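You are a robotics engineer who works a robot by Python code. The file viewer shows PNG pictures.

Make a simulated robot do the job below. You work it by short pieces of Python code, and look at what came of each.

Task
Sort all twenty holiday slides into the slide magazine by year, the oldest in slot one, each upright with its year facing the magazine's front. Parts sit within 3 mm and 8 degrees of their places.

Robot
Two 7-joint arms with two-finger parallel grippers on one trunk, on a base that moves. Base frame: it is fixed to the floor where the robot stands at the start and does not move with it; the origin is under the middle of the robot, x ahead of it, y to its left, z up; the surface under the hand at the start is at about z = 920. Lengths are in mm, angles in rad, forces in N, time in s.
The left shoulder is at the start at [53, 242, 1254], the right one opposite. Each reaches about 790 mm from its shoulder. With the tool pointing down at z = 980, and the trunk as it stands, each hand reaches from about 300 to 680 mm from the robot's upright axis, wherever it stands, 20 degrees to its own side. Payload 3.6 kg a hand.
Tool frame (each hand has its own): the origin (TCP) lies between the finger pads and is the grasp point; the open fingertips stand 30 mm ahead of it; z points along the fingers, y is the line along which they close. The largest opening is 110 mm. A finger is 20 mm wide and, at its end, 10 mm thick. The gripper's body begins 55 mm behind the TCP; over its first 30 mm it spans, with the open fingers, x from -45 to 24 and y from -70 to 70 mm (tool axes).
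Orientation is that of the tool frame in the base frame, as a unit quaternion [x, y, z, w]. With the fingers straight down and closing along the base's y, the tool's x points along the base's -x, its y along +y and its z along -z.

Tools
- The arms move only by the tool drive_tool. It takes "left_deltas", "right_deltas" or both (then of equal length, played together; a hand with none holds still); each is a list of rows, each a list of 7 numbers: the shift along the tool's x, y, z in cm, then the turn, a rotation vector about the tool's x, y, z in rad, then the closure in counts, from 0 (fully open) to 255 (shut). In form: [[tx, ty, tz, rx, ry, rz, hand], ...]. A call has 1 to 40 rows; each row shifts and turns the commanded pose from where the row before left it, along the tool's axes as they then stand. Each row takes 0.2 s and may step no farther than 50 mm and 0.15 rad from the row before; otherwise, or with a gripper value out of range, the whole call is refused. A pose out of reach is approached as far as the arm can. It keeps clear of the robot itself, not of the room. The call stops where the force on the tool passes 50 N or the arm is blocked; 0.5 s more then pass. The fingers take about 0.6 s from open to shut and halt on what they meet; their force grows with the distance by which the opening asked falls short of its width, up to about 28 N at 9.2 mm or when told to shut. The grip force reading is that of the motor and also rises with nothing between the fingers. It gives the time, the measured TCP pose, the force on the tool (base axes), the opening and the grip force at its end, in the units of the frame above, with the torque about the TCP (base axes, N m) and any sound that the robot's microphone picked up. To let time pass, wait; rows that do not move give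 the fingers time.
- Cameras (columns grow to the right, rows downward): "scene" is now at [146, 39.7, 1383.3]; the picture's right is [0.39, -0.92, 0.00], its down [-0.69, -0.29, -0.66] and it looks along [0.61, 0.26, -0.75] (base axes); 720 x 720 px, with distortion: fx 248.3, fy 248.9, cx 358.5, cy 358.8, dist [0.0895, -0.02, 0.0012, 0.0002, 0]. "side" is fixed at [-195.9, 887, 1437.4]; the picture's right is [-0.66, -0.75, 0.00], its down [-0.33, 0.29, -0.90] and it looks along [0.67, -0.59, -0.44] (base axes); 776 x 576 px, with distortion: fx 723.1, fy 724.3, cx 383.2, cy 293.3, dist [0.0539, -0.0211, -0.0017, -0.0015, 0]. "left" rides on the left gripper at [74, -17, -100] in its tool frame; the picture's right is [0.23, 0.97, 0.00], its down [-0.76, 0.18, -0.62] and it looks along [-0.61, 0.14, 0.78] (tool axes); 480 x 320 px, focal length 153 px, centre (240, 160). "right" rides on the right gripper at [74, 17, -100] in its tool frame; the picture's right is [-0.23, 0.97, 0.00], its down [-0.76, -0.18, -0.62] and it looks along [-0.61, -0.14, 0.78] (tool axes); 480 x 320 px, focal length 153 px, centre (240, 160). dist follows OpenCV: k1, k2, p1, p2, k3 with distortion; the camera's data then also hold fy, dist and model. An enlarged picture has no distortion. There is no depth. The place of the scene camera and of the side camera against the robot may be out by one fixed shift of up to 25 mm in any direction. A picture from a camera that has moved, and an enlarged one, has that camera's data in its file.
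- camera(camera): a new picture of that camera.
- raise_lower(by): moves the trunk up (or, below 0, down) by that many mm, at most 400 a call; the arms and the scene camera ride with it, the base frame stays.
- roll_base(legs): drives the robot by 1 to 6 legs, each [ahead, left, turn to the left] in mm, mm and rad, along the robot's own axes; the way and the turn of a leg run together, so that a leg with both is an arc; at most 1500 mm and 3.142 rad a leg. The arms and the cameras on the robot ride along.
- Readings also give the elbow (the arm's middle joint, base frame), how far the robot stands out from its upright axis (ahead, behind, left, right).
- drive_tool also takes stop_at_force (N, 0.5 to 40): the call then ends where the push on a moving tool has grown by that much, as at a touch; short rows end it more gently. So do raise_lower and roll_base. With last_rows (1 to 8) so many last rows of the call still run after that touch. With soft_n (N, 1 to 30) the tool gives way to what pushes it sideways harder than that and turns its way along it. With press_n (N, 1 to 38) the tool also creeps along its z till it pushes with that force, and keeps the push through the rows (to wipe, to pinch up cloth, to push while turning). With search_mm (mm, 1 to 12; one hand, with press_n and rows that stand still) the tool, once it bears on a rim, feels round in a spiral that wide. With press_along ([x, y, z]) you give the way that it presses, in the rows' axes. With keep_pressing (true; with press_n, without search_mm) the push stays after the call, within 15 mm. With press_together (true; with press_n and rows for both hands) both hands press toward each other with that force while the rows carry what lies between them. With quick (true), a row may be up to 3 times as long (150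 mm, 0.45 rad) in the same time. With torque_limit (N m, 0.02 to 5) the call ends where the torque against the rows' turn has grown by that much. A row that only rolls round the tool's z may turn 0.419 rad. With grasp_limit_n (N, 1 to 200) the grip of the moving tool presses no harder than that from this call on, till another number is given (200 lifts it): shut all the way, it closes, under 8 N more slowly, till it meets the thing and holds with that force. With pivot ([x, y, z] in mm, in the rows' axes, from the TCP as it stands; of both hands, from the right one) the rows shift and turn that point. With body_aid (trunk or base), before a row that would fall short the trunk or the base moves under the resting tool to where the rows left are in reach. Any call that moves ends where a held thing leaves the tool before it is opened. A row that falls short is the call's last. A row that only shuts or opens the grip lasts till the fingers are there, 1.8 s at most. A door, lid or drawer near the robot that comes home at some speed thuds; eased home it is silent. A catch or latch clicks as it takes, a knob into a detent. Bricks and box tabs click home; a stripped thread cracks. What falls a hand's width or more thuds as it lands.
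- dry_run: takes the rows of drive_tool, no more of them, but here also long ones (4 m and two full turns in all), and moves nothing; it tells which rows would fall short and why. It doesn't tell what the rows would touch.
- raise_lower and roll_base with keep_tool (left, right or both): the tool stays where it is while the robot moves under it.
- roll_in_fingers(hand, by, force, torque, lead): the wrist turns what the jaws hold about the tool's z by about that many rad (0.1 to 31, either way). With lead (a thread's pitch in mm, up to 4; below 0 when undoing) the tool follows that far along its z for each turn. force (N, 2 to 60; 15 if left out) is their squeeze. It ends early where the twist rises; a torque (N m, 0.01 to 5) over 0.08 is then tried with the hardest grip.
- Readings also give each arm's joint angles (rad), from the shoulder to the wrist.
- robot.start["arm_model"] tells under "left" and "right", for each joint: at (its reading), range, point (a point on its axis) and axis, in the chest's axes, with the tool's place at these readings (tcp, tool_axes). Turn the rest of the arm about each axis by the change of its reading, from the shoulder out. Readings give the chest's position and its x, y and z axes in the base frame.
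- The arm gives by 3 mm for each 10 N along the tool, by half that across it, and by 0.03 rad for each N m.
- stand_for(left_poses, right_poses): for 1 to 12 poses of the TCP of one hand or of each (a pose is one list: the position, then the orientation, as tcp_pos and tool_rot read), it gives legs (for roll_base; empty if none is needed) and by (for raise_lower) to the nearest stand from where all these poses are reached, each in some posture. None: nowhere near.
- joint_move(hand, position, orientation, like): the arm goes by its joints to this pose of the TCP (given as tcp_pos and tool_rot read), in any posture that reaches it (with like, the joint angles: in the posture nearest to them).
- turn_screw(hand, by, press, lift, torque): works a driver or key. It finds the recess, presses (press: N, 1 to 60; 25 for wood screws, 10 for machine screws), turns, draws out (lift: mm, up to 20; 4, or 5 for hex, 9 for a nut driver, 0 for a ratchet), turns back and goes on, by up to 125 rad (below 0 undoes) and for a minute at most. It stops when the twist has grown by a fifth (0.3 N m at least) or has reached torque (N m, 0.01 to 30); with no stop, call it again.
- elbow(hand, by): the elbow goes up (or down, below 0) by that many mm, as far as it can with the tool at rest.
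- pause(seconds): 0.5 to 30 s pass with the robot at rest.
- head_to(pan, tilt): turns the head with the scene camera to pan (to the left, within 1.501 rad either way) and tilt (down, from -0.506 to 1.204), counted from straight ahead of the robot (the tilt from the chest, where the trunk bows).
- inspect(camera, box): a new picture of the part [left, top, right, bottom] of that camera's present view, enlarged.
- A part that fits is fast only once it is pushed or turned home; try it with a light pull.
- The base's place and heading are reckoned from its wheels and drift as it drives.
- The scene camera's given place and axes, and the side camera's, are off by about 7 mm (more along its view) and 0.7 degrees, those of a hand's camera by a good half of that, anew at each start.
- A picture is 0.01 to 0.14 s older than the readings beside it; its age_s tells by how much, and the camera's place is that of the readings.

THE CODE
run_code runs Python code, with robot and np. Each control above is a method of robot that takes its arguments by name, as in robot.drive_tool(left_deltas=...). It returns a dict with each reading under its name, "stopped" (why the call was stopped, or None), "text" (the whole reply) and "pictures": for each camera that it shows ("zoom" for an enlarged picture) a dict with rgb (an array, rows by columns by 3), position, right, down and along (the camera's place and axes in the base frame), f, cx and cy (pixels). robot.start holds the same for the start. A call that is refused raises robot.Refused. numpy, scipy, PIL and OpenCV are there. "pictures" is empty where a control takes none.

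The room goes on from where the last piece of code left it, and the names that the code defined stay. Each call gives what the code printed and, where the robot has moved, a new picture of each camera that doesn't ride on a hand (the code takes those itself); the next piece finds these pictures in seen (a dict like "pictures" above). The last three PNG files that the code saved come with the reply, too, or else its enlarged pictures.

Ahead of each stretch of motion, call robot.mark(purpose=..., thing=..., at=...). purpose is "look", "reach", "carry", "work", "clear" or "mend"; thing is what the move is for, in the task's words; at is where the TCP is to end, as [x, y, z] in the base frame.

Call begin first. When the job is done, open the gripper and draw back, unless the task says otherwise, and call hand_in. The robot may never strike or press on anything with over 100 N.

Request:
begin()

```text
The code runs in /workdir/runs/start0.
t: 0.0
left_tcp_pos: [386.8, 413.6, 1250.8]
left_tool_rot: [0.0, 1.0, 0.001, 0.0]
left_force: [0.4, -0.5, -0.5]
left_ft_torque: [0.01, 0.01, 0.03]
left_opening: 109.9
left_grip_force: 0.0
left_joint angles: [2.499, 1.262, -1.965, 1.801, 2.861, -2.461, 1.503]
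left_elbow: [142.1, 530.7, 1336.9]
right_tcp_pos: [412.2, 4.5, 1204.4]
right_tool_rot: [0.0, 1.0, 0.0, 0.0]
right_force: [-0.5, 0.0, 0.4]
right_ft_torque: [-0.05, 0.0, 0.02]
right_opening: 110.1
right_grip_force: 0.1
right_joint angles: [2.138, 0.199, -1.689, 1.62, -1.698, 1.859, -2.347]
right_elbow: [332.0, -273.9, 1391.6]
trunk travel left (down, up): [-369.0, 394.0]
robot x, y, heading: [0.7, -4.8, -0.0]
stands out: [471.0, 284.0, 599.0, 333.0]
chest position: [33.6, 0.3, 1254.9]
chest axes: [[0.9956, 0.0, -0.0933], [0.0, 1.0, -0.0002], [0.0933, 0.0002, 0.9956]]
head pan, tilt: [0.403, 0.846]
at 0 s; pictures: scene, side
```

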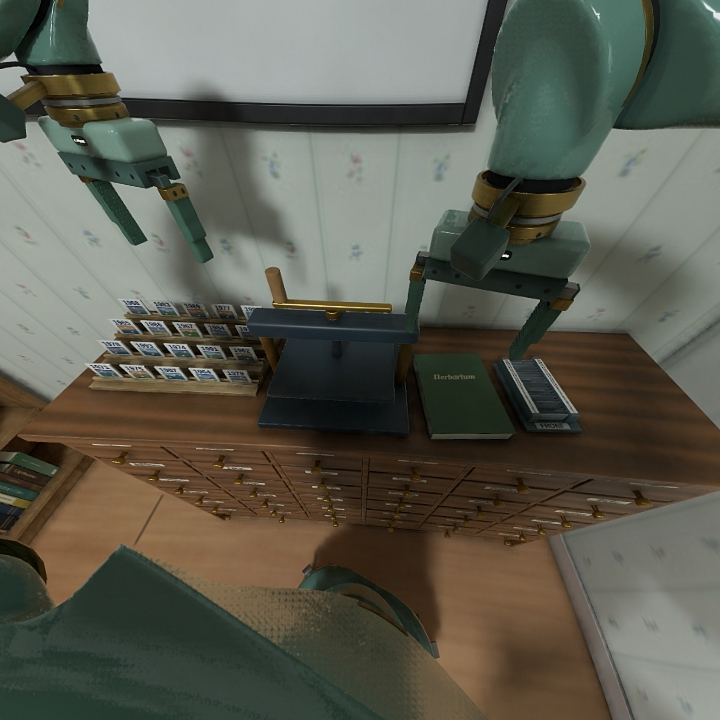

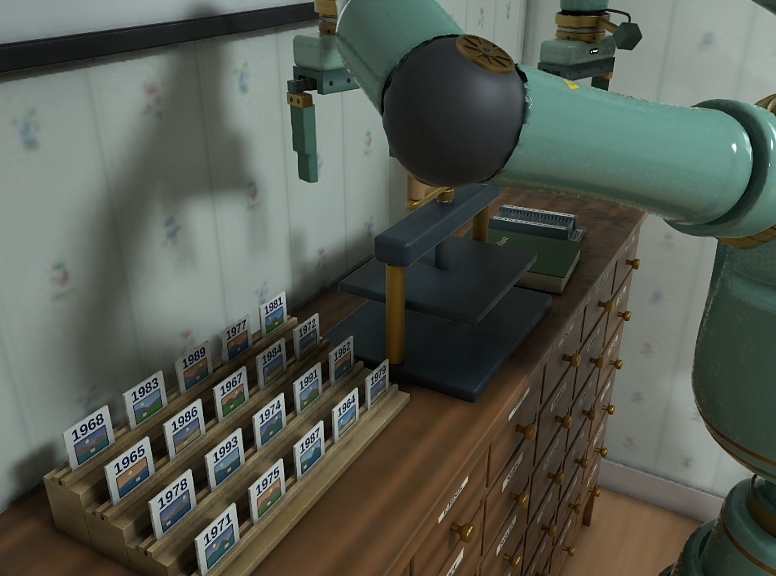

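```python
print(robot.start.keys())
for k,v in robot.start.items():
    if k not in('pictures','text'): print(k, v)
for k,p in robot.start['pictures'].items():
    print(k,{a:b for a,b in p.items() if a!='rgb'})
r=robot.inspect(camera='scene',box=[470,340,600,450])
print(r['text'])
print({a:b for a,b in r['pictures']['zoom'].items() if a!='rgb'})
r2=robot.inspect(camera='scene',box=[80,280,280,410])
r3=robot.inspect(camera='side',box=[470,180,610,270])
```

```text
dict_keys(['stopped', 'text', 't', 'left_tcp_pos', 'left_tool_rot', 'left_force', 'left_ft_torque', 'left_opening', 'left_grip_force', 'left_joint angles', 'left_elbow', 'right_tcp_pos', 'right_tool_rot', 'right_force', 'right_ft_torque', 'right_opening', 'right_grip_force', 'right_joint angles', 'right_elbow', 'trunk travel left (down, up)', 'robot x, y, heading', 'stands out', 'chest position', 'chest axes', 'head pan, tilt', 'pictures', 'arm_model'])
stopped None
t 0.0
left_tcp_pos [386.8, 413.6, 1250.8]
left_tool_rot [0.0, 1.0, 0.001, 0.0]
left_force [0.4, -0.5, -0.5]
left_ft_torque [0.01, 0.01, 0.03]
left_opening 109.9
left_grip_force 0.0
left_joint angles [2.499, 1.262, -1.965, 1.801, 2.861, -2.461, 1.503]
left_elbow [142.1, 530.7, 1336.9]
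right_tcp_pos [412.2, 4.5, 1204.4]
right_tool_rot [0.0, 1.0, 0.0, 0.0]
right_force [-0.5, 0.0, 0.4]
right_ft_torque [-0.05, 0.0, 0.02]
right_opening 110.1
right_grip_force 0.1
right_joint angles [2.138, 0.199, -1.689, 1.62, -1.698, 1.859, -2.347]
right_elbow [332.0, -273.9, 1391.6]
trunk travel left (down, up) [-369.0, 394.0]
robot x, y, heading [0.7, -4.8, -0.0]
stands out [471.0, 284.0, 599.0, 333.0]
chest position [33.6, 0.3, 1254.9]
chest axes [[0.9956, 0.0, -0.0933], [0.0, 1.0, -0.0002], [0.0933, 0.0002, 0.9956]]
head pan, tilt [0.403, 0.846]
arm_model {'left': {'at': [2.49984, 1.26222, -1.96524, 1.80153, 2.8599, -2.46126, 1.50308], 'range': [[-1.15192, 2.96706], [-0.40143, 2.56563], [-2.56563, 2.56563], [0.03491, 2.51327], [-2.86234, 2.86234], [-2.86234, 2.86234], [-3.00197, 3.00197]], 'point': [[19.4, 173.4, 0.3], [19.4, 241.5, 0.3], [36.4, 330.6, 23.1], [100.4, 530.5, 90.1], [182.2, 510.5, 137.7], [333.1, 414.3, 217.3], [338.2, 414.3, 162.5]], 'axis': [[0.0, -1.0, -0.0002], [-0.8013, -0.0001, 0.5983], [-0.1817, -0.9527, -0.2436], [0.5207, 0.1169, -0.8457], [-0.7705, 0.4909, -0.4066], [-0.907, -0.0594, 0.4169], [-0.0938, -0.0004, 0.9956]], 'slides': [False, False, False, False, False, False, False], 'tcp': [350.9, 414.4, 28.1], 'tool_axes': [[-0.9956, -0.0008, -0.0938], [-0.0009, 1.0, 0.0003], [0.0938, 0.0004, -0.9956]]}, 'right': {'at': [2.13785, 0.19967, -1.68896, 1.62019, -1.69873, 1.85912, -2.34782], 'range': [[-1.15192, 2.96706], [-0.40143, 2.56563], [-2.56563, 2.56563], [0.03491, 2.51327], [-2.86234, 2.86234], [-2.86234, 2.86234], [-3.00197, 3.00197]], 'point': [[19.4, -173.9, 0.2], [19.4, -242.0, 0.2], [96.8, -260.5, 49.5], [284.0, -275.5, 164.7], [325.8, -189.4, 178.3], [362.6, 2.9, 174.5], [367.8, 2.9, 119.7]], 'axis': [[0.0, -1.0, -0.0002], [0.5375, 0.0002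, -0.8433], [0.8265, -0.1984, 0.5268], [-0.514, 0.1153, 0.85], [0.1884, 0.9819, -0.0193], [-0.5678, 0.6074, -0.5556], [0.0936, 0.0002, -0.9956]], 'slides': [False, False, False, False, False, False, False], 'tcp': [380.4, 3.0, -14.7], 'tool_axes': [[-0.9956, 0.0002, -0.0936], [0.0001, 1.0, 0.0002], [0.0936, 0.0002, -0.9956]]}}
scene {'position': array([ 146. ,   39.7, 1383.3]), 'right': array([ 0.3931, -0.9195,  0.    ]), 'down': array([-0.6889, -0.2945, -0.6623]), 'along': array([ 0.609 ,  0.2603, -0.7492]), 'f': 248.3, 'cx': 358.5, 'cy': 358.8, 'fy': 248.9, 'dist': array([ 0.0895, -0.02  ,  0.0012,  0.0002,  0.    ]), 'model': 'radial', 'age_s': 0.041}
right {'position': array([ 336.4,   20. , 1305.7]), 'right': array([2.290e-01, 9.734e-01, 1.000e-04]), 'down': array([ 0.7607, -0.179 ,  0.624 ]), 'along': array([ 0.6075, -0.1428, -0.7814]), 'f': 153.4, 'cx': 240.0, 'cy': 160.0, 'age_s': 0.034}
left {'position': array([ 312.7,  397.6, 1350.1]), 'right': array([-0.2281,  0.9737,  0.0016]), 'down': array([0.7616, 0.1775, 0.6233]), 'along': array([ 0.6066,  0.1434, -0.782 ]), 'f': 153.4, 'cx': 240.0, 'cy': 160.0, 'age_s': 0.025}
side {'position': array([-195.9,  887. , 1437.4]), 'right': array([-0.659 , -0.7521,  0.    ]), 'down': array([-0.3329,  0.2917, -0.8967]), 'along': array([ 0.6744, -0.5909, -0.4426]), 'f': 723.1, 'cx': 383.2, 'cy': 293.3, 'fy': 724.3, 'dist': array([ 0.0539, -0.0211, -0.0017, -0.0015,  0.    ]), 'model': 'radial', 'age_s': 0.019}
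6.05 times; it has an f, cx and cy of its own
{'position': array([ 146. ,   39.7, 1383.3]), 'right': array([ 0.3931, -0.9195,  0.    ]), 'down': array([-0.6889, -0.2945, -0.6623]), 'along': array([ 0.609 ,  0.2603, -0.7492]), 'f': 1502.2, 'cx': -656.5, 'cy': 148.2, 'age_s': 0.041}
at 0 s; pictures: 002_zoom.png, 003_zoom.png, 004_zoom.png
```

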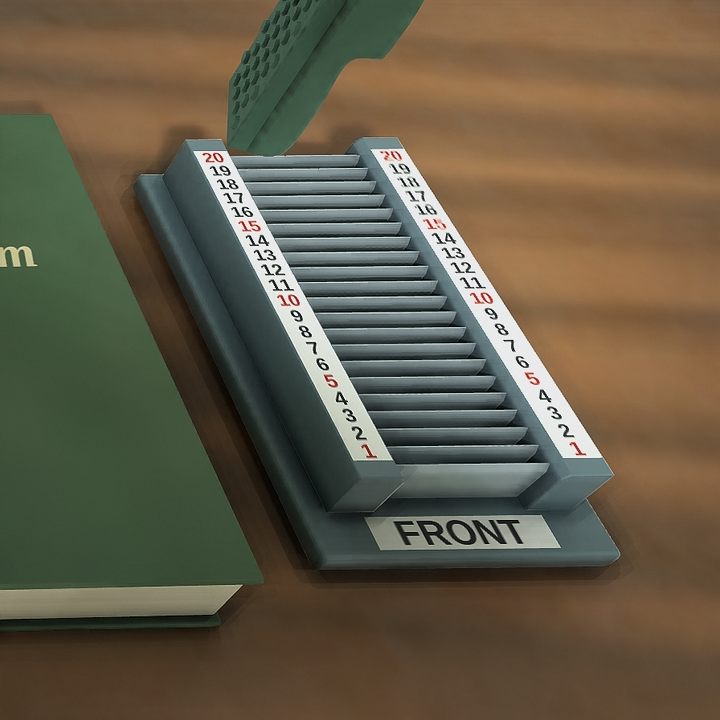

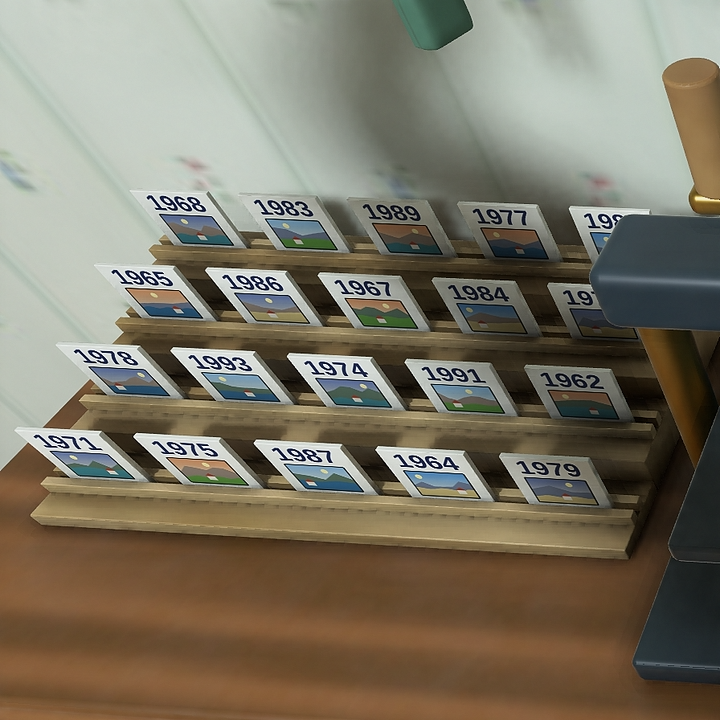

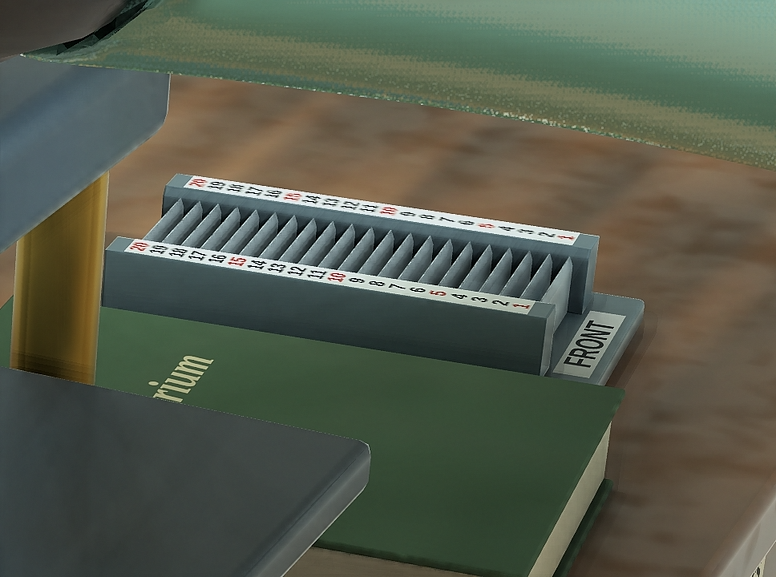

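```python
import cv2, pickle
from PIL import Image
P={}
def zoom(name,cam,box):
    r=robot.inspect(camera=cam,box=box); p=r['pictures']['zoom']; P[name]=p
    Image.fromarray(p['rgb']).save(name+'.png'); return p
def shot(name,cam):
    r=robot.camera(camera=cam); p=r['pictures'][cam]; P[name]=p
    Image.fromarray(p['rgb']).save(name+'.png'); return p
P['sc_mag']=r['pictures']['zoom'];P['sc_rack']=r2['pictures']['zoom'];P['sd_mag']=r3['pictures']['zoom']
zoom('sd_rack','side',[30,280,430,576])
shot('L0','left'); shot('R0','right')
for k in P: print(k,{a:b for a,b in P[k].items() if a!='rgb'},P[k]['rgb'].shape)
```

```text
sc_mag {'position': array([ 146. ,   39.7, 1383.3]), 'right': array([ 0.3931, -0.9195,  0.    ]), 'down': array([-0.6889, -0.2945, -0.6623]), 'along': array([ 0.609 ,  0.2603, -0.7492]), 'f': 1502.2, 'cx': -656.5, 'cy': 148.2, 'age_s': 0.041} (720, 720, 3)
sc_rack {'position': array([ 146. ,   39.7, 1383.3]), 'right': array([ 0.3931, -0.9195,  0.    ]), 'down': array([-0.6889, -0.2945, -0.6623]), 'along': array([ 0.609 ,  0.2603, -0.7492]), 'f': 981.2, 'cx': 1025.5, 'cy': 413.4, 'age_s': 0.041} (720, 720, 3)
sd_mag {'position': array([-195.9,  887. , 1437.4]), 'right': array([-0.659 , -0.7521,  0.    ]), 'down': array([-0.3329,  0.2917, -0.8967]), 'along': array([ 0.6744, -0.5909, -0.4426]), 'f': 4030.0, 'cx': -483.3, 'cy': 667.0, 'age_s': 0.019} (577, 776, 3)
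sd_rack {'position': array([-195.9,  887. , 1437.4]), 'right': array([-0.659 , -0.7521,  0.    ]), 'down': array([-0.3329,  0.2917, -0.8967]), 'along': array([ 0.6744, -0.5909, -0.4426]), 'f': 1419.6, 'cx': 684.0, 'cy': 26.0, 'age_s': 0.019} (577, 776, 3)
L0 {'position': array([ 312.7,  397.6, 1350.1]), 'right': array([-0.2281,  0.9737,  0.0016]), 'down': array([0.7616, 0.1775, 0.6233]), 'along': array([ 0.6066,  0.1434, -0.782 ]), 'f': 153.4, 'cx': 240.0, 'cy': 160.0, 'age_s': 0.025} (320, 480, 3)
R0 {'position': array([ 336.4,   20. , 1305.7]), 'right': array([2.290e-01, 9.734e-01, 1.000e-04]), 'down': array([ 0.7607, -0.179 ,  0.624 ]), 'along': array([ 0.6075, -0.1428, -0.7814]), 'f': 153.4, 'cx': 240.0, 'cy': 160.0, 'age_s': 0.034} (320, 480, 3)
at 0 s; pictures: sd_rack.png, L0.png, R0.png
```

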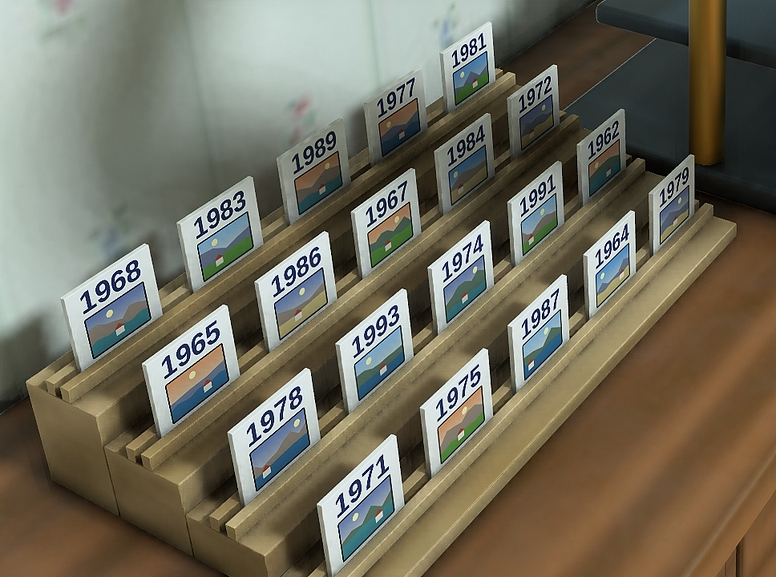

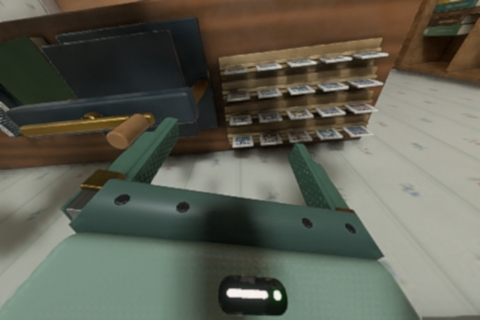

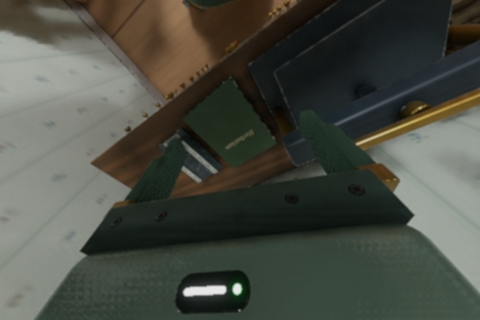

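```python
np.set_printoptions(precision=2,suppress=True,linewidth=160)
def ray(p,uv):
    u,v=uv
    if 'dist' in p:
        K=np.array([[p['f'],0,p['cx']],[0,p['fy'],p['cy']],[0,0,1]])
        x,y=cv2.undistortPoints(np.array([[[u,v]]],float),K,np.array(p['dist']))[0,0]
    else:
        x=(u-p['cx'])/p['f'];y=(v-p['cy'])/p['f']
    d=p['right']*x+p['down']*y+p['along']
    return np.array(p['position'],float),d/np.linalg.norm(d)
def proj(p,X):
    X=np.asarray(X,float); d=X-p['position']
    x=d@p['right']/(d@p['along']); y=d@p['down']/(d@p['along'])
    if 'dist' in p:
        k1,k2,p1,p2,k3=p['dist']; r2=x*x+y*y; s=1+k1*r2+k2*r2*r2
        x,y=x*s+2*p1*x*y+p2*(r2+2*x*x), y*s+p1*(r2+2*y*y)+2*p2*x*y
    return np.stack([p['f']*x+p['cx'],p.get('fy',p['f'])*y+p['cy']],-1)
def tri(*obs):
    A=np.zeros((3,3));b=np.zeros(3);rs=[]
    for p,uv in obs:
        o,d=ray(P[p] if isinstance(p,str) else p,uv);M=np.eye(3)-np.outer(d,d);A+=M;b+=M@o;rs.append((o,M))
    X=np.linalg.solve(A,b)
    return X,[round(float(np.linalg.norm(M@(X-o))),1) for o,M in rs]
def onz(p,uv,z):
    o,d=ray(P[p] if isinstance(p,str) else p,uv);return o+d*(z-o[2])/d[2]
for n,a,b in [('68L',(131,191),(62,298)),('68R',(205,194),(148,243)),('71L',(16,428),(319,503)),('71R',(100,432),(394,435)),('79L',(499,453),(649,194)),('79R',(588,458),(693,155)),('81L',(569,207),(441,50)),('65L',(95,265),(143,362)),('78L',(56,344),(229,430))]:
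    print(n,*tri(('sc_rack',a),('sd_rack',b)))
for n,a,b in [('Lrail front outer top',(355,482),(545,317)),('Lrail front inner',(405,482),(555,303)),('Rrail front inner',(565,476),(586,248)),('R front outer',(614,475),(599,235)),('R back outer',(400,137),(177,174)),('L back outer',(186,140),(106,250)),('base FR',(622,560),(643,300))]:
    print(n,*tri(('sc_mag',a),('sd_mag',b)))
```

```text
68L [ 397.11  749.3  1024.41] [6.6, 6.6]
68R [ 411.89  701.74 1025.79] [6.6, 6.6]
71L [256.17 699.08 970.94] [5.1, 5.1]
71R [272.1  652.24 971.15] [4.6, 4.6]
79L [346.26 434.86 974.44] [5.0, 5.0]
79R [361.43 387.09 975.43] [4.6, 4.6]
81L [ 487.02  483.58 1029.26] [7.2, 7.2]
65L [ 350.21  732.62 1006.89] [6.6, 6.6]
78L [302.94 715.74 989.31] [6.2, 6.2]
Lrail front outer top [ 490.67 -158.67  963.35] [5.8, 5.8]
Lrail front inner [ 497.53 -173.61  962.4 ] [5.7, 5.7]
Rrail front inner [ 517.98 -218.88  964.47] [5.8, 5.8]
R front outer [ 523.49 -233.02  964.57] [5.1, 5.1]
R back outer [ 661.94 -179.4   960.22] [6.4, 6.4]
L back outer [ 629.05 -104.5   959.36] [6.4, 6.4]
base FR [ 511.29 -246.64  941.18] [5.6, 5.6]
at 0 s; pictures: none, as the robot has not moved
```

```python
from scipy.spatial.transform import Rotation as Rot
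P['sc0']=robot.start['pictures']['scene'];P['sd0']=robot.start['pictures']['side']
psi=0.345
def vu(X): return np.array([X[0]*np.cos(psi)+X[1]*np.sin(psi),-X[0]*np.sin(psi)+X[1]*np.cos(psi),X[2]])
for n,a,b in [('press base FL top',(259,421),(474,393)),('press base FR top',(409,428),(551,296)),('bar L front top',(247,322),(400,252)),('handle bottom',(280,303),(415,200)),('book FR',(515,433),(581,248))]:
    X,e=tri(('sc0',a),('sd0',b));print(n,X,vu(X),e)
for uv in [(20,437),(250,449),(500,467),(719,485),(630,333),(430,326)]:
    X=onz('sc0',uv,930);print(uv,X,vu(X))
for uv in [(300,590),(350,566),(400,590),(437,650)]:
    print(uv,[onz('sc0',uv,z)[:2] for z in (50,200,350)])
def toolR(yaw,tilt):
    # closing axis along u (left), fingers down, tilted forward by tilt
    v=np.array([np.cos(yaw),np.sin(yaw),0]);u=np.array([-np.sin(yaw),np.cos(yaw),0]);z=np.array([0,0,1.])
    zt=v*np.sin(tilt)-z*np.cos(tilt); return np.column_stack([np.cross(u,zt),u,zt])
pts=[(404,725,1015,.33),(264,675,962,.33),(354,411,962,.33),(494,460,1015,.33),(510,-195,975,.37),(640,-143,975,.37)]
for tilt in (0,0.3,0.6):
    poses=[]
    for x,y,z,yaw in pts:
        R=toolR(yaw,tilt);t=np.array([x,y,z-12])-30*R[:,2]
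        poses.append(list(map(float,t))+list(map(float,Rot.from_matrix(R).as_quat())))
    for h in('left','right'):
        try: print(tilt,h,robot.stand_for(**{h+'_poses':poses})['text'])
        except Exception as e: print(e)
```

```text
press base FL top [288.63 312.3  932.96] [377.24 196.28 932.96] [1.6, 1.6]
press base FR top [382.94  37.07 941.18] [372.91 -94.62 941.18] [0.2, 0.2]
bar L front top [ 382.82  351.   1099.66] [ 478.97  200.85 1099.66] [3.2, 3.2]
handle bottom [ 414.67  294.93 1139.47] [ 489.98  137.31 1139.47] [7.1, 7.1]
book FR [ 449.03 -136.43  950.28] [ 376.43 -280.26  950.28] [2.8, 2.8]
(20, 437) [108.26 678.9  930.  ] [331.48 602.29 930.  ]
(250, 449) [237.57 292.44 930.  ] [322.48 194.87 930.  ]
(500, 467) [ 383.16 -122.4   930.  ] [ 319.19 -244.78  930.  ]
(719, 485) [ 495.37 -428.64  930.  ] [ 321.22 -570.92  930.  ]
(630, 333) [ 859.53 -389.85  930.  ] [ 677.04 -657.56  930.  ]
(430, 326) [701.08  64.52 930.  ] [ 681.59 -176.39  930.  ]
(300, 590) [array([ 65.22, 247.6 ]), array([ 74.31, 224.21]), array([ 83.4 , 200.82])]
(350, 566) [array([198.94,  99.53]), array([192.98,  92.8 ]), array([187.03,  86.07])]
(400, 590) [array([ 214.3 , -102.98]), array([206.61, -86.93]), array([198.93, -70.88])]
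(437, 650) [array([ 128.3 , -256.82]), array([ 130.29, -223.46]), array([ 132.28, -190.11])]
0 left legs: [[75.0, 0.0, 0.0], [0.0, 0.0, -0.524]]
by: 0.0
0 right legs: [[0.0, 150.0, 0.0], [0.0, 0.0, 1.571]]
by: 0.0
0.3 left legs: [[0.0, 0.0, -0.524]]
by: 0.0
0.3 right legs: [[0.0, 225.0, 0.0], [0.0, 0.0, 1.047]]
by: 0.0
0.6 left legs: [[75.0, -75.0, 0.0]]
by: 0.0
0.6 right legs: [[0.0, 225.0, 0.0], [0.0, 0.0, 1.047]]
by: 0.0
at 0 s; pictures: scene, side
```

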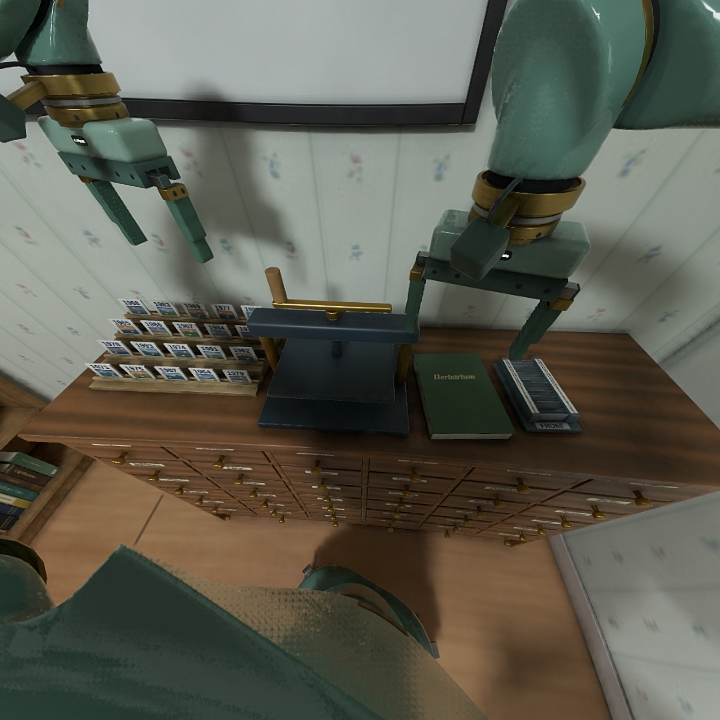

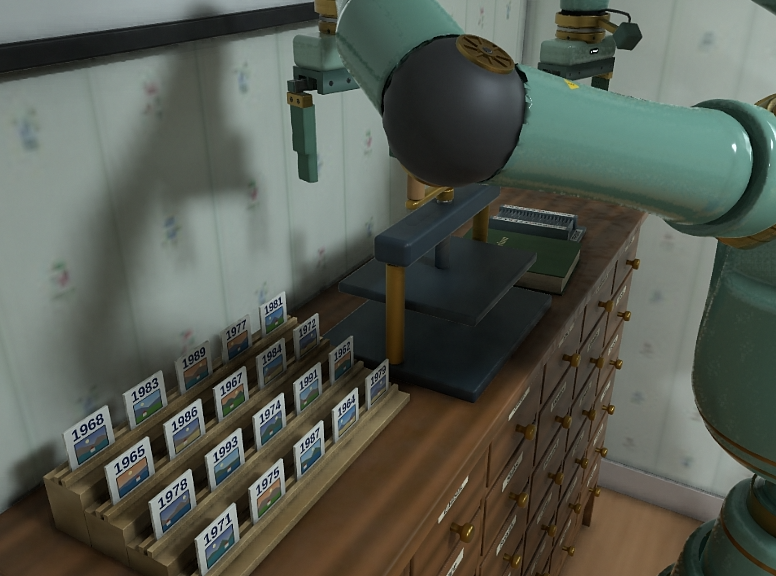

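```python
AM=robot.start['arm_model']
def rotm(a,t):
    a=np.asarray(a,float);a=a/np.linalg.norm(a);K=np.array([[0,-a[2],a[1]],[a[2],0,-a[0]],[-a[1],a[0],0]])
    return np.eye(3)+np.sin(t)*K+(1-np.cos(t))*K@K
def fk(h,q):
    m=AM[h];R=np.eye(3);t=np.zeros(3);pts=[];axs=[]
    for i in range(7):
        p=np.array(m['point'][i]);a=np.array(m['axis'][i])
        pts.append(R@p+t);axs.append(R@a)
        Ri=rotm(a,q[i]-m['at'][i]);ti=p-Ri@p
        t=R@ti+t;R=R@Ri
    return R@np.array(m['tcp'])+t,R@np.array(m['tool_axes']).T,np.array(pts),np.array(axs)
m=AM['left'];pts_=np.array(m['point']);print(np.linalg.norm(np.diff(pts_,axis=0),axis=1), np.linalg.norm(pts_[3]-pts_[1]),np.linalg.norm(pts_[5]-pts_[3]),np.linalg.norm(np.array(m['tcp'])-pts_[5]))
C0=np.array(robot.start['chest position'])-np.array([0.7,-4.8,0]);CA0=np.array(robot.start['chest axes']).T
t,R,pp,_=fk('left',robot.start['left_joint angles']);print(CA0@t+C0+[.7,-4.8,0],CA0@pp[3]+C0+[.7,-4.8,0])
def ik(h,p,R,q0,it=80,center=0.02):
    rg=np.array(AM[h]['range']);q=np.array(q0,float);mid=rg.mean(1);hw=(rg[:,1]-rg[:,0])/2
    for k in range(it):
        t,Rc,pp,ax=fk(h,q)
        e=np.r_[(p-t)/300,Rot.from_matrix(R@Rc.T).as_rotvec()]
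        if k>it*0.6 and np.linalg.norm(e)<1e-3:break
        J=np.vstack([np.cross(ax,t-pp).T/300,ax.T])
        Ji=J.T@np.linalg.inv(J@J.T+1e-3*np.eye(6))
        dq=Ji@e
        if k<it*0.6: dq+=(np.eye(7)-Ji@J)@(-center*10*((q-mid)/hw)**5)
        n=np.abs(dq).max()
        if n>0.3:dq*=0.3/n
        q=np.clip(q+dq,rg[:,0],rg[:,1])
    t,Rc,pp,ax=fk(h,q)
    return q,np.linalg.norm(p-t),np.linalg.norm(Rot.from_matrix(R@Rc.T).as_rotvec()),pp
def Rz(a):return rotm([0,0,1],a)
def to_chest(p,R,base,dz=0):
    Rb=Rz(base[2])@CA0; c=np.array([base[0],base[1],dz])+Rz(base[2])@C0
    return Rb.T@(p-c),Rb.T@R,Rb,c
def xy(v,u,z):return np.array([v*np.cos(psi)-u*np.sin(psi),v*np.sin(psi)+u*np.cos(psi),z])
rg=np.array(AM['left']['range'])
way=[(625,545,1000),(475,545,950),(475,265,950),(625,265,1000),(560,300,1130),(420,200,1120),(400,50,1120),(420,-150,1100),(415,-357,1010),(415,-357,965),(555,-357,965)]
def test(base,tilt,dz=0,show=True):
    q=np.array(robot.start['left_joint angles']);out=[]
    for w in way:
        R=toolR(psi,tilt);p=xy(*w)-30*R[:,2]
        pc,Rc,Rb,c=to_chest(p,R,base,dz)
        q,e,ea,pp=ik('left',pc,Rc,q)
        mg=np.minimum(q-rg[:,0],rg[:,1]-q)
        if show:print(w,'err %.1f %.2f'%(e,ea),q,'elbow',vu(Rb@pp[3]+c).round(),'mg %.2f'%mg.min())
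for base,tilt in [((0,0,-.524),0.3),((0,0,-.524),0.55),((30,10,-.6),0.0)]:
    print(base,tilt,'shoulder',vu(np.array([base[0],base[1],0])+Rz(base[2])@np.array([53,242,1254])));test(base,tilt)
```

```text
[ 68.1   93.53 220.33  96.73 195.86  55.04] 313.28268384958653 289.5368197656388 190.03549668417216
[ 385.57  414.52 1249.91] [ 142.07  530.79 1335.11]
(0, 0, -0.524) 0.3 shoulder [ 219.03  115.76 1254.  ]
(625, 545, 1000) err 0.0 0.00 [ 2.13  2.3  -1.54  1.08  1.78 -1.78  0.16] elbow [ 307.  409. 1171.] mg 0.27
(475, 545, 950) err 17.8 0.04 [ 1.34  2.57 -2.08  1.53  2.35 -0.78 -0.35] elbow [ 214.  425. 1320.] mg 0.00
(475, 265, 950) err 0.0 0.00 [-0.36  2.38 -1.36  2.46  2.11  0.7   0.14] elbow [ 463.  199. 1437.] mg 0.05
(625, 265, 1000) err 0.0 0.00 [ 0.67  2.25 -1.35  2.01  1.8  -0.66  0.96] elbow [ 363.  356. 1402.] mg 0.32
(560, 300, 1130) err 0.0 0.00 [ 1.54  2.47 -1.25  2.15  2.17 -1.77  1.11] elbow [ 241.  430. 1292.] mg 0.09
(420, 200, 1120) err 62.5 0.23 [ 1.82  2.57 -1.12  2.51  2.51 -2.16  1.77] elbow [ 210.  431. 1227.] mg 0.00
(400, 50, 1120) err 114.1 0.33 [ 0.68  2.25 -0.2   2.51  2.32 -1.48  2.27] elbow [ 357.  341. 1429.] mg 0.00
(420, -150, 1100) err 0.0 0.00 [-0.61  2.53  0.8   2.27  2.18 -1.44  2.65] elbow [ 467.   80. 1445.] mg 0.03
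(415, -357, 1010) err 159.1 0.35 [-1.15  2.57  1.18  1.56  2.03 -1.66  2.68] elbow [ 506.   12. 1331.] mg 0.00
(415, -357, 965) err 177.6 0.39 [-1.15  2.57  1.09  1.57  1.95 -1.52  2.67] elbow [ 507.   12. 1329.] mg 0.00
(555, -357, 965) err 164.3 0.33 [-1.15  2.57  0.97  1.21  2.02 -1.36  2.16] elbow [ 508.   13. 1326.] mg 0.00
(0, 0, -0.524) 0.55 shoulder [ 219.03  115.76 1254.  ]
(625, 545, 1000) err 0.0 0.00 [ 2.26  2.47 -1.49  1.27  1.67 -1.6   0.04] elbow [ 265.  403. 1127.] mg 0.09
(475, 545, 950) err 33.0 0.06 [ 2.97  2.57 -0.88  1.59  1.47 -2.57 -0.06] elbow [ 312.  305. 1018.] mg 0.00
(475, 265, 950) err 17.9 0.04 [ 1.07  2.46 -2.1   2.51  0.27 -0.74  2.02] elbow [ 260.  408. 1369.] mg 0.00
(625, 265, 1000) err 0.0 0.00 [ 0.74  2.3  -1.5   2.18  0.95 -0.5   1.62] elbow [ 344.  366. 1402.] mg 0.27
(560, 300, 1130) err 144.1 0.41 [ 0.2   2.57 -1.52  2.4   0.9   0.3   1.48] elbow [ 354.  265. 1498.] mg 0.00
(420, 200, 1120) err 92.5 0.30 [ 2.2   2.57 -1.17  2.51  2.53 -2.44  1.86] elbow [ 228.  410. 1136.] mg 0.00
(400, 50, 1120) err 175.2 0.52 [ 0.83  2.29 -0.18  2.51  2.23 -1.58  2.47] elbow [ 330.  361. 1421.] mg 0.00
(420, -150, 1100) err 7.2 0.02 [-0.73  2.57  0.93  2.36  2.09 -1.73  3.  ] elbow [ 475.   53. 1427.] mg 0.00
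(415, -357, 1010) err 190.5 0.44 [-1.15  2.57  1.17  1.67  1.93 -1.88  2.98] elbow [ 506.   12. 1331.] mg 0.00
(415, -357, 965) err 210.3 0.48 [-1.15  2.57  1.09  1.67  1.84 -1.77  3.  ] elbow [ 507.   12. 1329.] mg 0.00
(555, -357, 965) err 178.7 0.36 [-1.15  2.57  0.97  1.36  1.75 -1.49  2.5 ] elbow [ 508.   13. 1326.] mg 0.00
(30, 10, -0.6) 0.0 shoulder [ 258.8    98.06 1254.  ]
(625, 545, 1000) err 0.0 0.00 [ 2.03  2.22 -1.47  0.81  1.85 -2.09  0.21] elbow [ 386.  384. 1197.] mg 0.34
(475, 545, 950) err 10.7 0.02 [ 1.34  2.57 -2.1   1.39  2.36 -1.14 -0.17] elbow [ 277.  407. 1319.] mg 0.00
(475, 265, 950) err 0.0 0.00 [ 0.26  2.38 -1.66  2.37  1.65 -0.12  0.87] elbow [ 432.  269. 1456.] mg 0.14
(625, 265, 1000) err 0.0 0.00 [ 1.05  2.25 -1.51  1.89  2.17 -1.24  0.87] elbow [ 391.  368. 1355.] mg 0.31
(560, 300, 1130) err 0.0 0.00 [ 1.35  2.54 -1.25  2.01  2.49 -1.93  1.09] elbow [ 289.  402. 1337.] mg 0.02
(420, 200, 1120) err 37.5 0.07 [ 1.75  2.57 -1.11  2.51  2.86 -2.38  1.9 ] elbow [ 273.  414. 1246.] mg 0.00
(400, 50, 1120) err 87.4 0.25 [ 0.91  2.25 -0.47  2.51  2.63 -1.57  2.1 ] elbow [ 395.  344. 1400.] mg 0.00
(420, -150, 1100) err 0.0 0.00 [-0.51  2.37  0.69  2.28  2.4  -1.31  2.41] elbow [ 517.   97. 1436.] mg 0.19
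(415, -357, 1010) err 98.6 0.22 [-1.15  2.57  1.14  1.53  2.25 -1.47  2.44] elbow [ 537.  -27. 1330.] mg 0.00
(415, -357, 965) err 118.5 0.26 [-1.15  2.57  1.04  1.53  2.19 -1.32  2.4 ] elbow [ 538.  -27. 1327.] mg 0.00
(555, -357, 965) err 111.2 0.23 [-1.15  2.57  0.9   1.14  2.41 -1.33  1.9 ] elbow [ 540.  -25. 1324.] mg 0.00
at 0 s; pictures: none, as the robot has not moved
```

```python
zoom('sc_base','scene',[250,440,530,720])
zoom('sd_fing','side',[260,110,360,185])
zoom('sc_fing','scene',[110,160,230,280])
```

```text
at 0 s; pictures: sc_base.png, sd_fing.png, sc_fing.png
```

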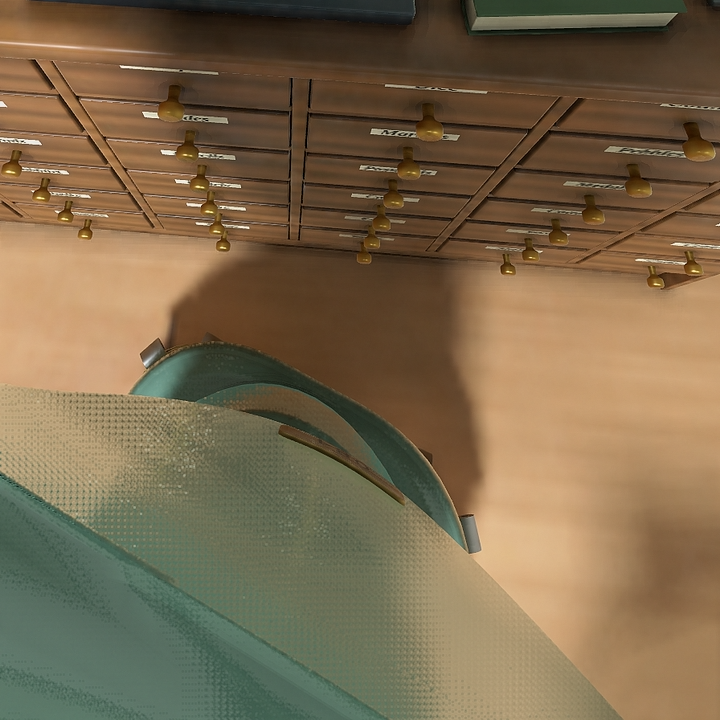

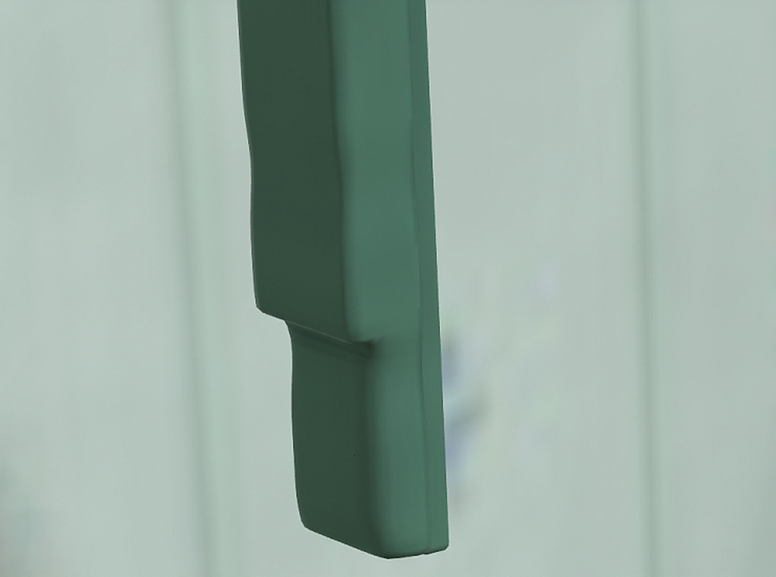

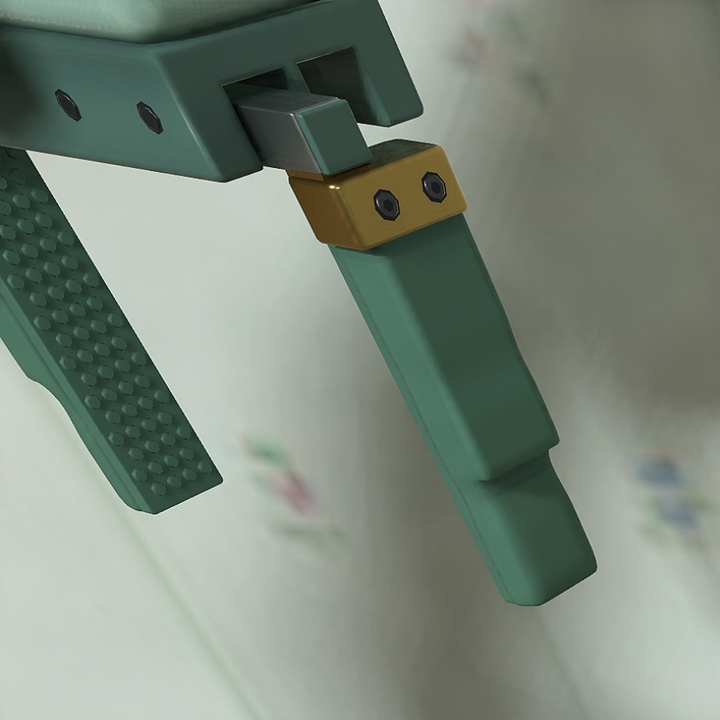

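```python
zoom('sd_mag2','side',[530,205,600,257])
zoom('sd_r1','side',[40,395,170,492])
zoom('L0z','left',[100,60,380,247])
```

```text
at 0 s; pictures: sd_mag2.png, sd_r1.png, L0z.png
```

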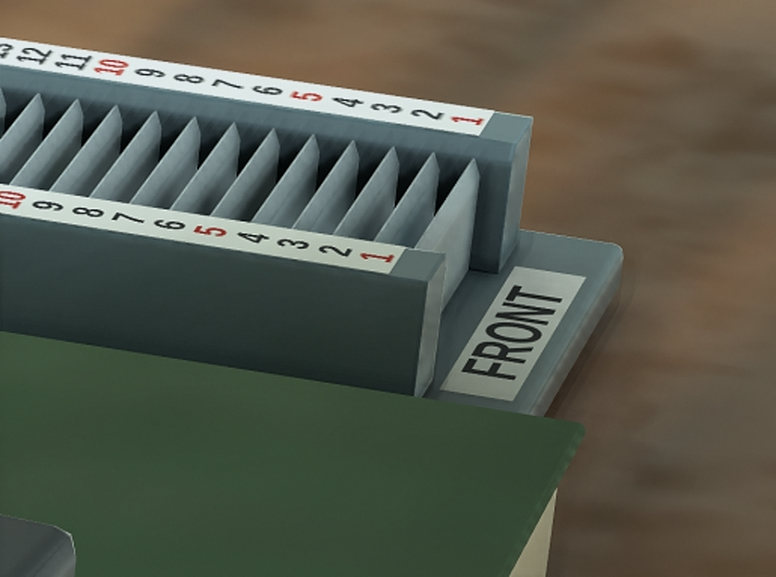

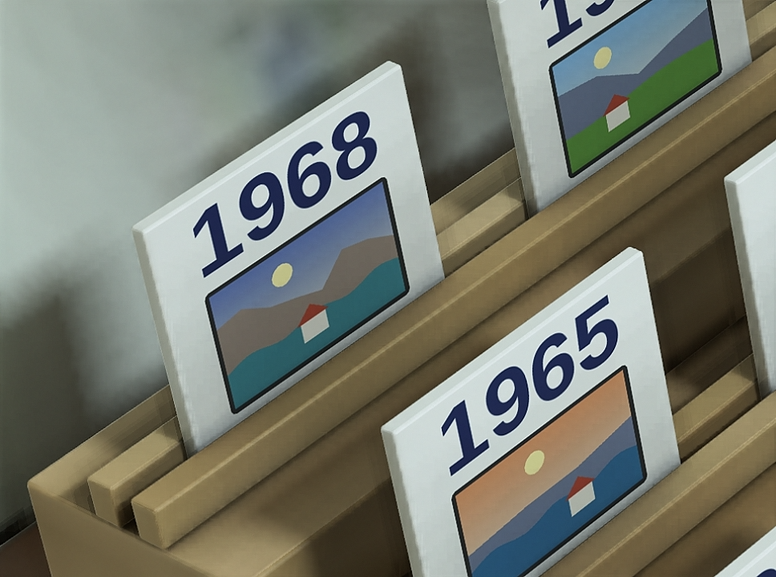

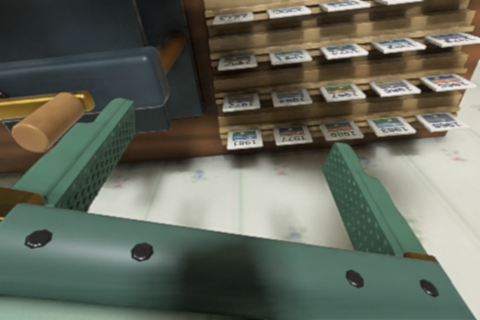

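```python
import time
def unit(a):a=np.asarray(a,float);return a/np.linalg.norm(a,axis=-1,keepdims=True)
def rotN(a,t):
    a=unit(a);K=np.array([[0,-a[2],a[1]],[a[2],0,-a[0]],[-a[1],a[0],0]]);t=np.asarray(t)[...,None,None]
    return np.eye(3)+np.sin(t)*K+(1-np.cos(t))*(K@K)
def sp1(w,p,q):
    p=p-(p@w)[...,None]*w;q=q-(q@w)[...,None]*w
    return np.arctan2(np.cross(p,q)@w,(p*q).sum(-1))
def dec3(R,a1,a2,a3,sg):
    q=R@a3;c=a1@a2
    al=(c*(a2@a3)-q@a1)/(c*c-1);be=(c*(q@a1)-a2@a3)/(c*c-1);n=np.cross(a1,a2)
    g2=(1-al**2-be**2-2*al*be*c)/(n@n);ok=g2>=0
    z=al[:,None]*a1+be[:,None]*a2+sg*np.sqrt(np.abs(g2))[:,None]*n
    t2=sp1(a2,np.broadcast_to(a3,z.shape),z);t1=sp1(a1,z,q)
    M=np.swapaxes(rotN(a1,t1)@rotN(a2,t2),1,2)@R
    e=unit(np.cross(a3,a2));t3=sp1(a3,np.broadcast_to(e,z.shape),M@e)
    return np.stack([t1,t2,t3],1),ok
class Arm:
    def __init__(s,h):
        m=AM[h];s.h=h;s.p=np.array(m['point']);s.a=unit(m['axis']);s.at=np.array(m['at']);s.rg=np.array(m['range'])
        s.S=s.p[1];s.W=s.p[5];s.T=np.array(m['tool_axes']).T
        s.q4=np.linspace(s.rg[3,0],s.rg[3,1],400);s.w=rotN(s.a[3],s.q4-s.at[3])@(s.W-s.p[3])+s.p[3]-s.S;s.d=np.linalg.norm(s.w,axis=1)
        i=s.d.argmax();s.q4=s.q4[i:];s.d=s.d[i:]
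    def sols(s,p,R,phis):
        W=p-190*R[:,2];D=W-s.S;d=np.linalg.norm(D)
        if d>s.d[0] or d<s.d[-1]:return None
        q4=np.interp(-d,-s.d,s.q4);R4=rotm(s.a[3],q4-s.at[3]);w=R4@(s.W-s.p[3])+s.p[3]-s.S
        def fr(x,e):
            x=unit(x);y=unit(e-(e@x)*x);return np.column_stack([x,y,np.cross(x,y)])
        R0=fr(D,np.array([0,0,-1.]))@fr(w,s.p[3]-s.S).T
        Rs=rotN(D,phis)@R0;El=Rs@(s.p[3]-s.S)+s.S
        Rw=np.swapaxes(Rs@R4,1,2)@R@s.T.T
        out=[]
        for s1 in(1,-1):
            qa,o1=dec3(Rs,*s.a[:3],s1)
            for s2 in(1,-1):
                qb,o2=dec3(Rw,*s.a[4:],s2)
                q=np.c_[qa+s.at[:3],np.full(len(phis),q4),qb+s.at[4:]]
                mid=s.rg.mean(1);q=(q-mid+np.pi)%(2*np.pi)-np.pi+mid
                mg=np.minimum(q-s.rg[:,0],s.rg[:,1]-q).min(1);mg[~(o1&o2)]=-1
                out.append((q,mg))
        return out,El,d
LA=Arm('left');RA=Arm('right')
print(LA.d[0],LA.d[-1],LA.q4[0])
phis=np.linspace(-np.pi,np.pi,73)[:-1]
def evalpose(base,w,tilt,dz=0,flip=False,A=LA,yaw=psi):
    R=toolR(yaw,tilt)
    if flip:R=R@Rz(np.pi)
    p=xy(*w)-30*R[:,2];pc,Rc,Rb,c=to_chest(p,R,base,dz)
    o=A.sols(pc,Rc,phis)
    if o is None:return None
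    out,El,d=o;E=np.array([vu(Rb@e+c) for e in El])
    return out,E,d
keys=[(625,545,1000),(475,545,950),(475,265,950),(625,265,1000),(415,-357,965),(555,-357,965)]
res=[];t0=time.time()
for tilt in(0,0.3,0.5,0.7):
  for flip in(False,True):
    rr=[]
    for hd in np.arange(-1.0,0.21,0.15):
      for ub in range(-200,101,40):
        b=xy(20,ub,0);base=(b[0],b[1],hd)
        ms=[];ds=[]
        for w in keys:
            o=evalpose(base,w,tilt,0,flip)
            if o is None: break
            out,E,d=o;okE=E[:,2]>1150
            ms.append([ (mg*okE).max() for q,mg in out]);ds.append(d)
        else:
            ms=np.array(ms);rr.append((round(ms.min(0).max(),2),int(ms.min(0).argmax()),round(hd,2),ub,round(max(ds))))
    rr.sort(reverse=True);print(tilt,flip,[tuple(map(float,x)) for x in rr[:5]])
print(time.time()-t0)
```

```text
602.8191464631279 241.9753835875711 0.19640714285714284
0 False [(0.24, 0.0, -0.4, -40.0, 595.0), (0.2, 0.0, -0.7, 0.0, 593.0), (0.17, 0.0, -0.55, 0.0, 576.0), (0.17, 0.0, -0.85, 40.0, 585.0), (0.16, 0.0, -1.0, 80.0, 581.0)]
0 True [(0.24, 0.0, -0.4, -40.0, 595.0), (0.2, 0.0, -0.7, 0.0, 593.0), (0.17, 0.0, -0.55, 0.0, 576.0), (0.17, 0.0, -0.85, 40.0, 585.0), (0.16, 1.0, -1.0, 80.0, 581.0)]
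0.3 False [(0.19, 0.0, -0.1, -80.0, 578.0), (0.17, 0.0, -0.4, -80.0, 586.0), (0.17, 0.0, -0.7, -40.0, 590.0), (0.16, 0.0, -0.25, -80.0, 577.0), (0.16, 0.0, -0.55, -80.0, 602.0)]
0.3 True [(0.19, 0.0, -0.1, -80.0, 578.0), (0.17, 0.0, -0.4, -80.0, 586.0), (0.17, 0.0, -0.7, -40.0, 590.0), (0.16, 0.0, -0.25, -80.0, 577.0), (0.16, 0.0, -0.55, -80.0, 602.0)]
0.5 False [(0.22, 1.0, -0.4, -120.0, 600.0), (0.18, 0.0, -0.1, -120.0, 583.0), (0.18, 0.0, -0.25, -120.0, 587.0), (0.17, 0.0, 0.05, -120.0, 586.0), (0.16, 1.0, -0.55, -80.0, 584.0)]
0.5 True [(0.22, 0.0, -0.4, -120.0, 600.0), (0.18, 0.0, -0.1, -120.0, 583.0), (0.18, 0.0, -0.25, -120.0, 587.0), (0.17, 0.0, 0.05, -120.0, 586.0), (0.16, 0.0, -0.55, -80.0, 584.0)]
0.7 False [(0.23, 1.0, -0.1, -160.0, 599.0), (0.2, 1.0, -0.4, -120.0, 586.0), (0.17, 1.0, -0.7, -80.0, 597.0), (0.15, 1.0, -0.25, -120.0, 572.0), (0.15, 1.0, -0.85, -40.0, 590.0)]
0.7 True [(0.25, 0.0, 0.05, -160.0, 599.0), (0.24, 0.0, -0.1, -160.0, 599.0), (0.2, 0.0, -0.4, -120.0, 586.0), (0.17, 0.0, -0.7, -80.0, 597.0), (0.15, 0.0, -0.25, -120.0, 572.0)]
7.815262794494629
at 0 s; pictures: none, as the robot has not moved
```

```python
def big(name,s=2):
    im=Image.fromarray(P[name]['rgb']);im=im.resize((im.width*s,im.height*s),Image.BICUBIC);im.save(name+'.png')
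zoom('L0a','left',[170,55,320,155]);big('L0a')
zoom('sd_press','side',[330,160,570,410])
zoom('sc_press','scene',[230,255,430,455])
```

```text
at 0 s; pictures: L0a.png, sd_press.png, sc_press.png
```

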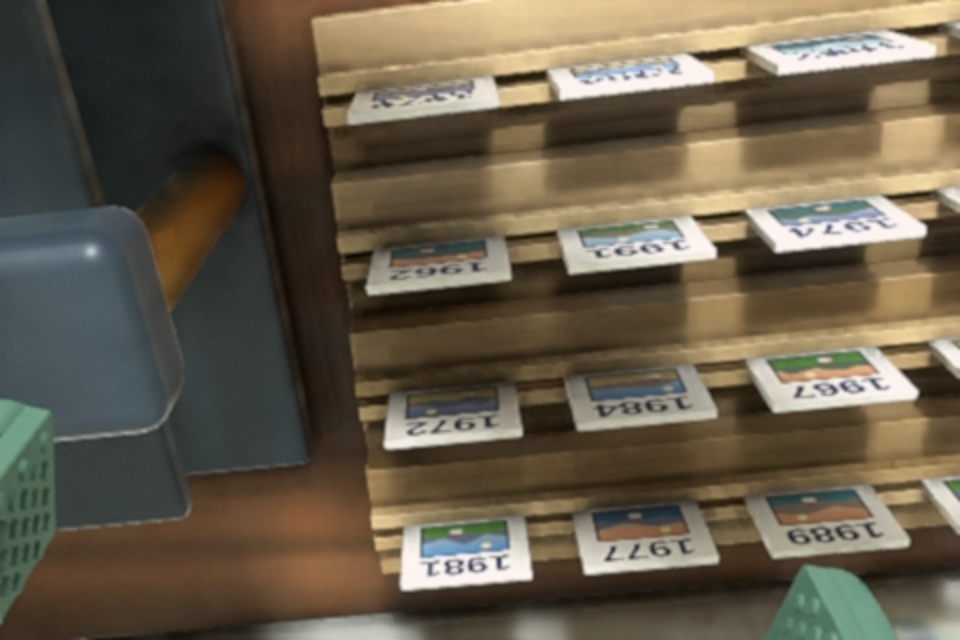

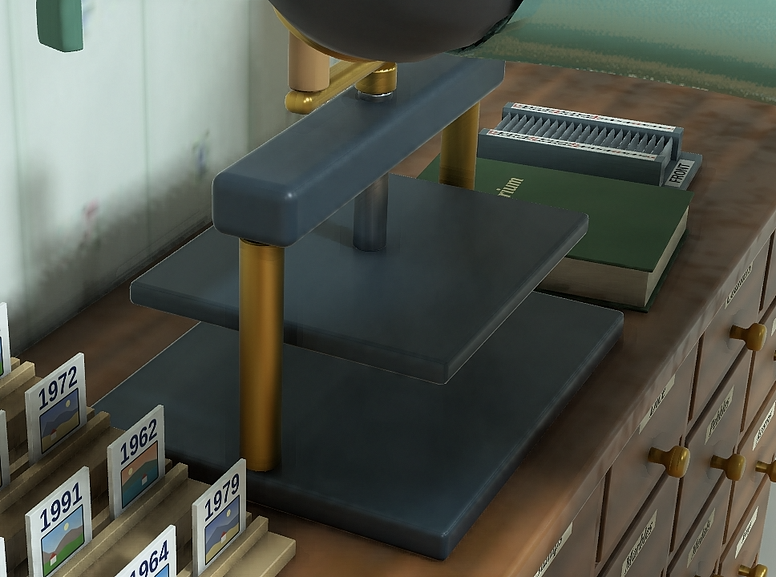

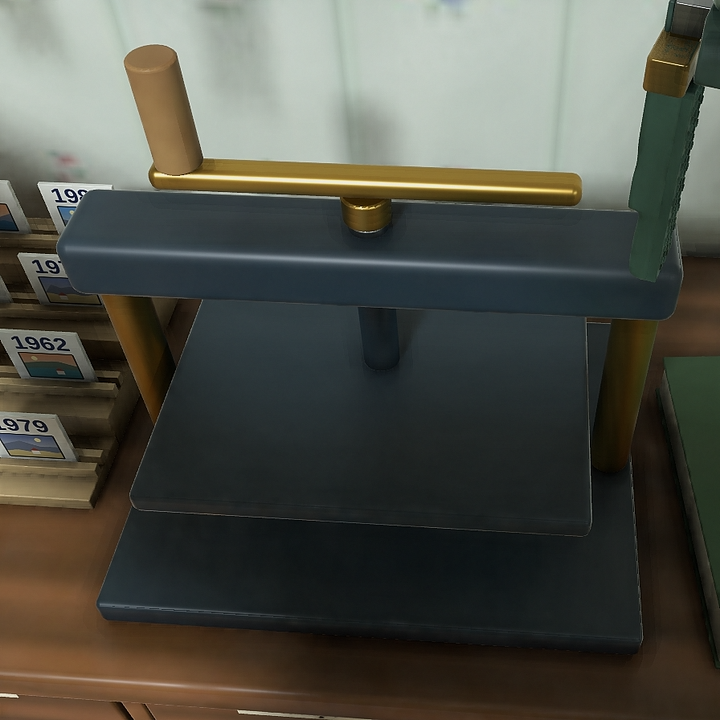

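```python
zoom('L0b','left',[280,35,400,155]);big('L0b')
zoom('R0a','right',[150,115,250,190]);big('R0a')
zoom('sc_rhand','scene',[390,160,610,380])
```

```text
at 0 s; pictures: L0b.png, R0a.png, sc_rhand.png
```

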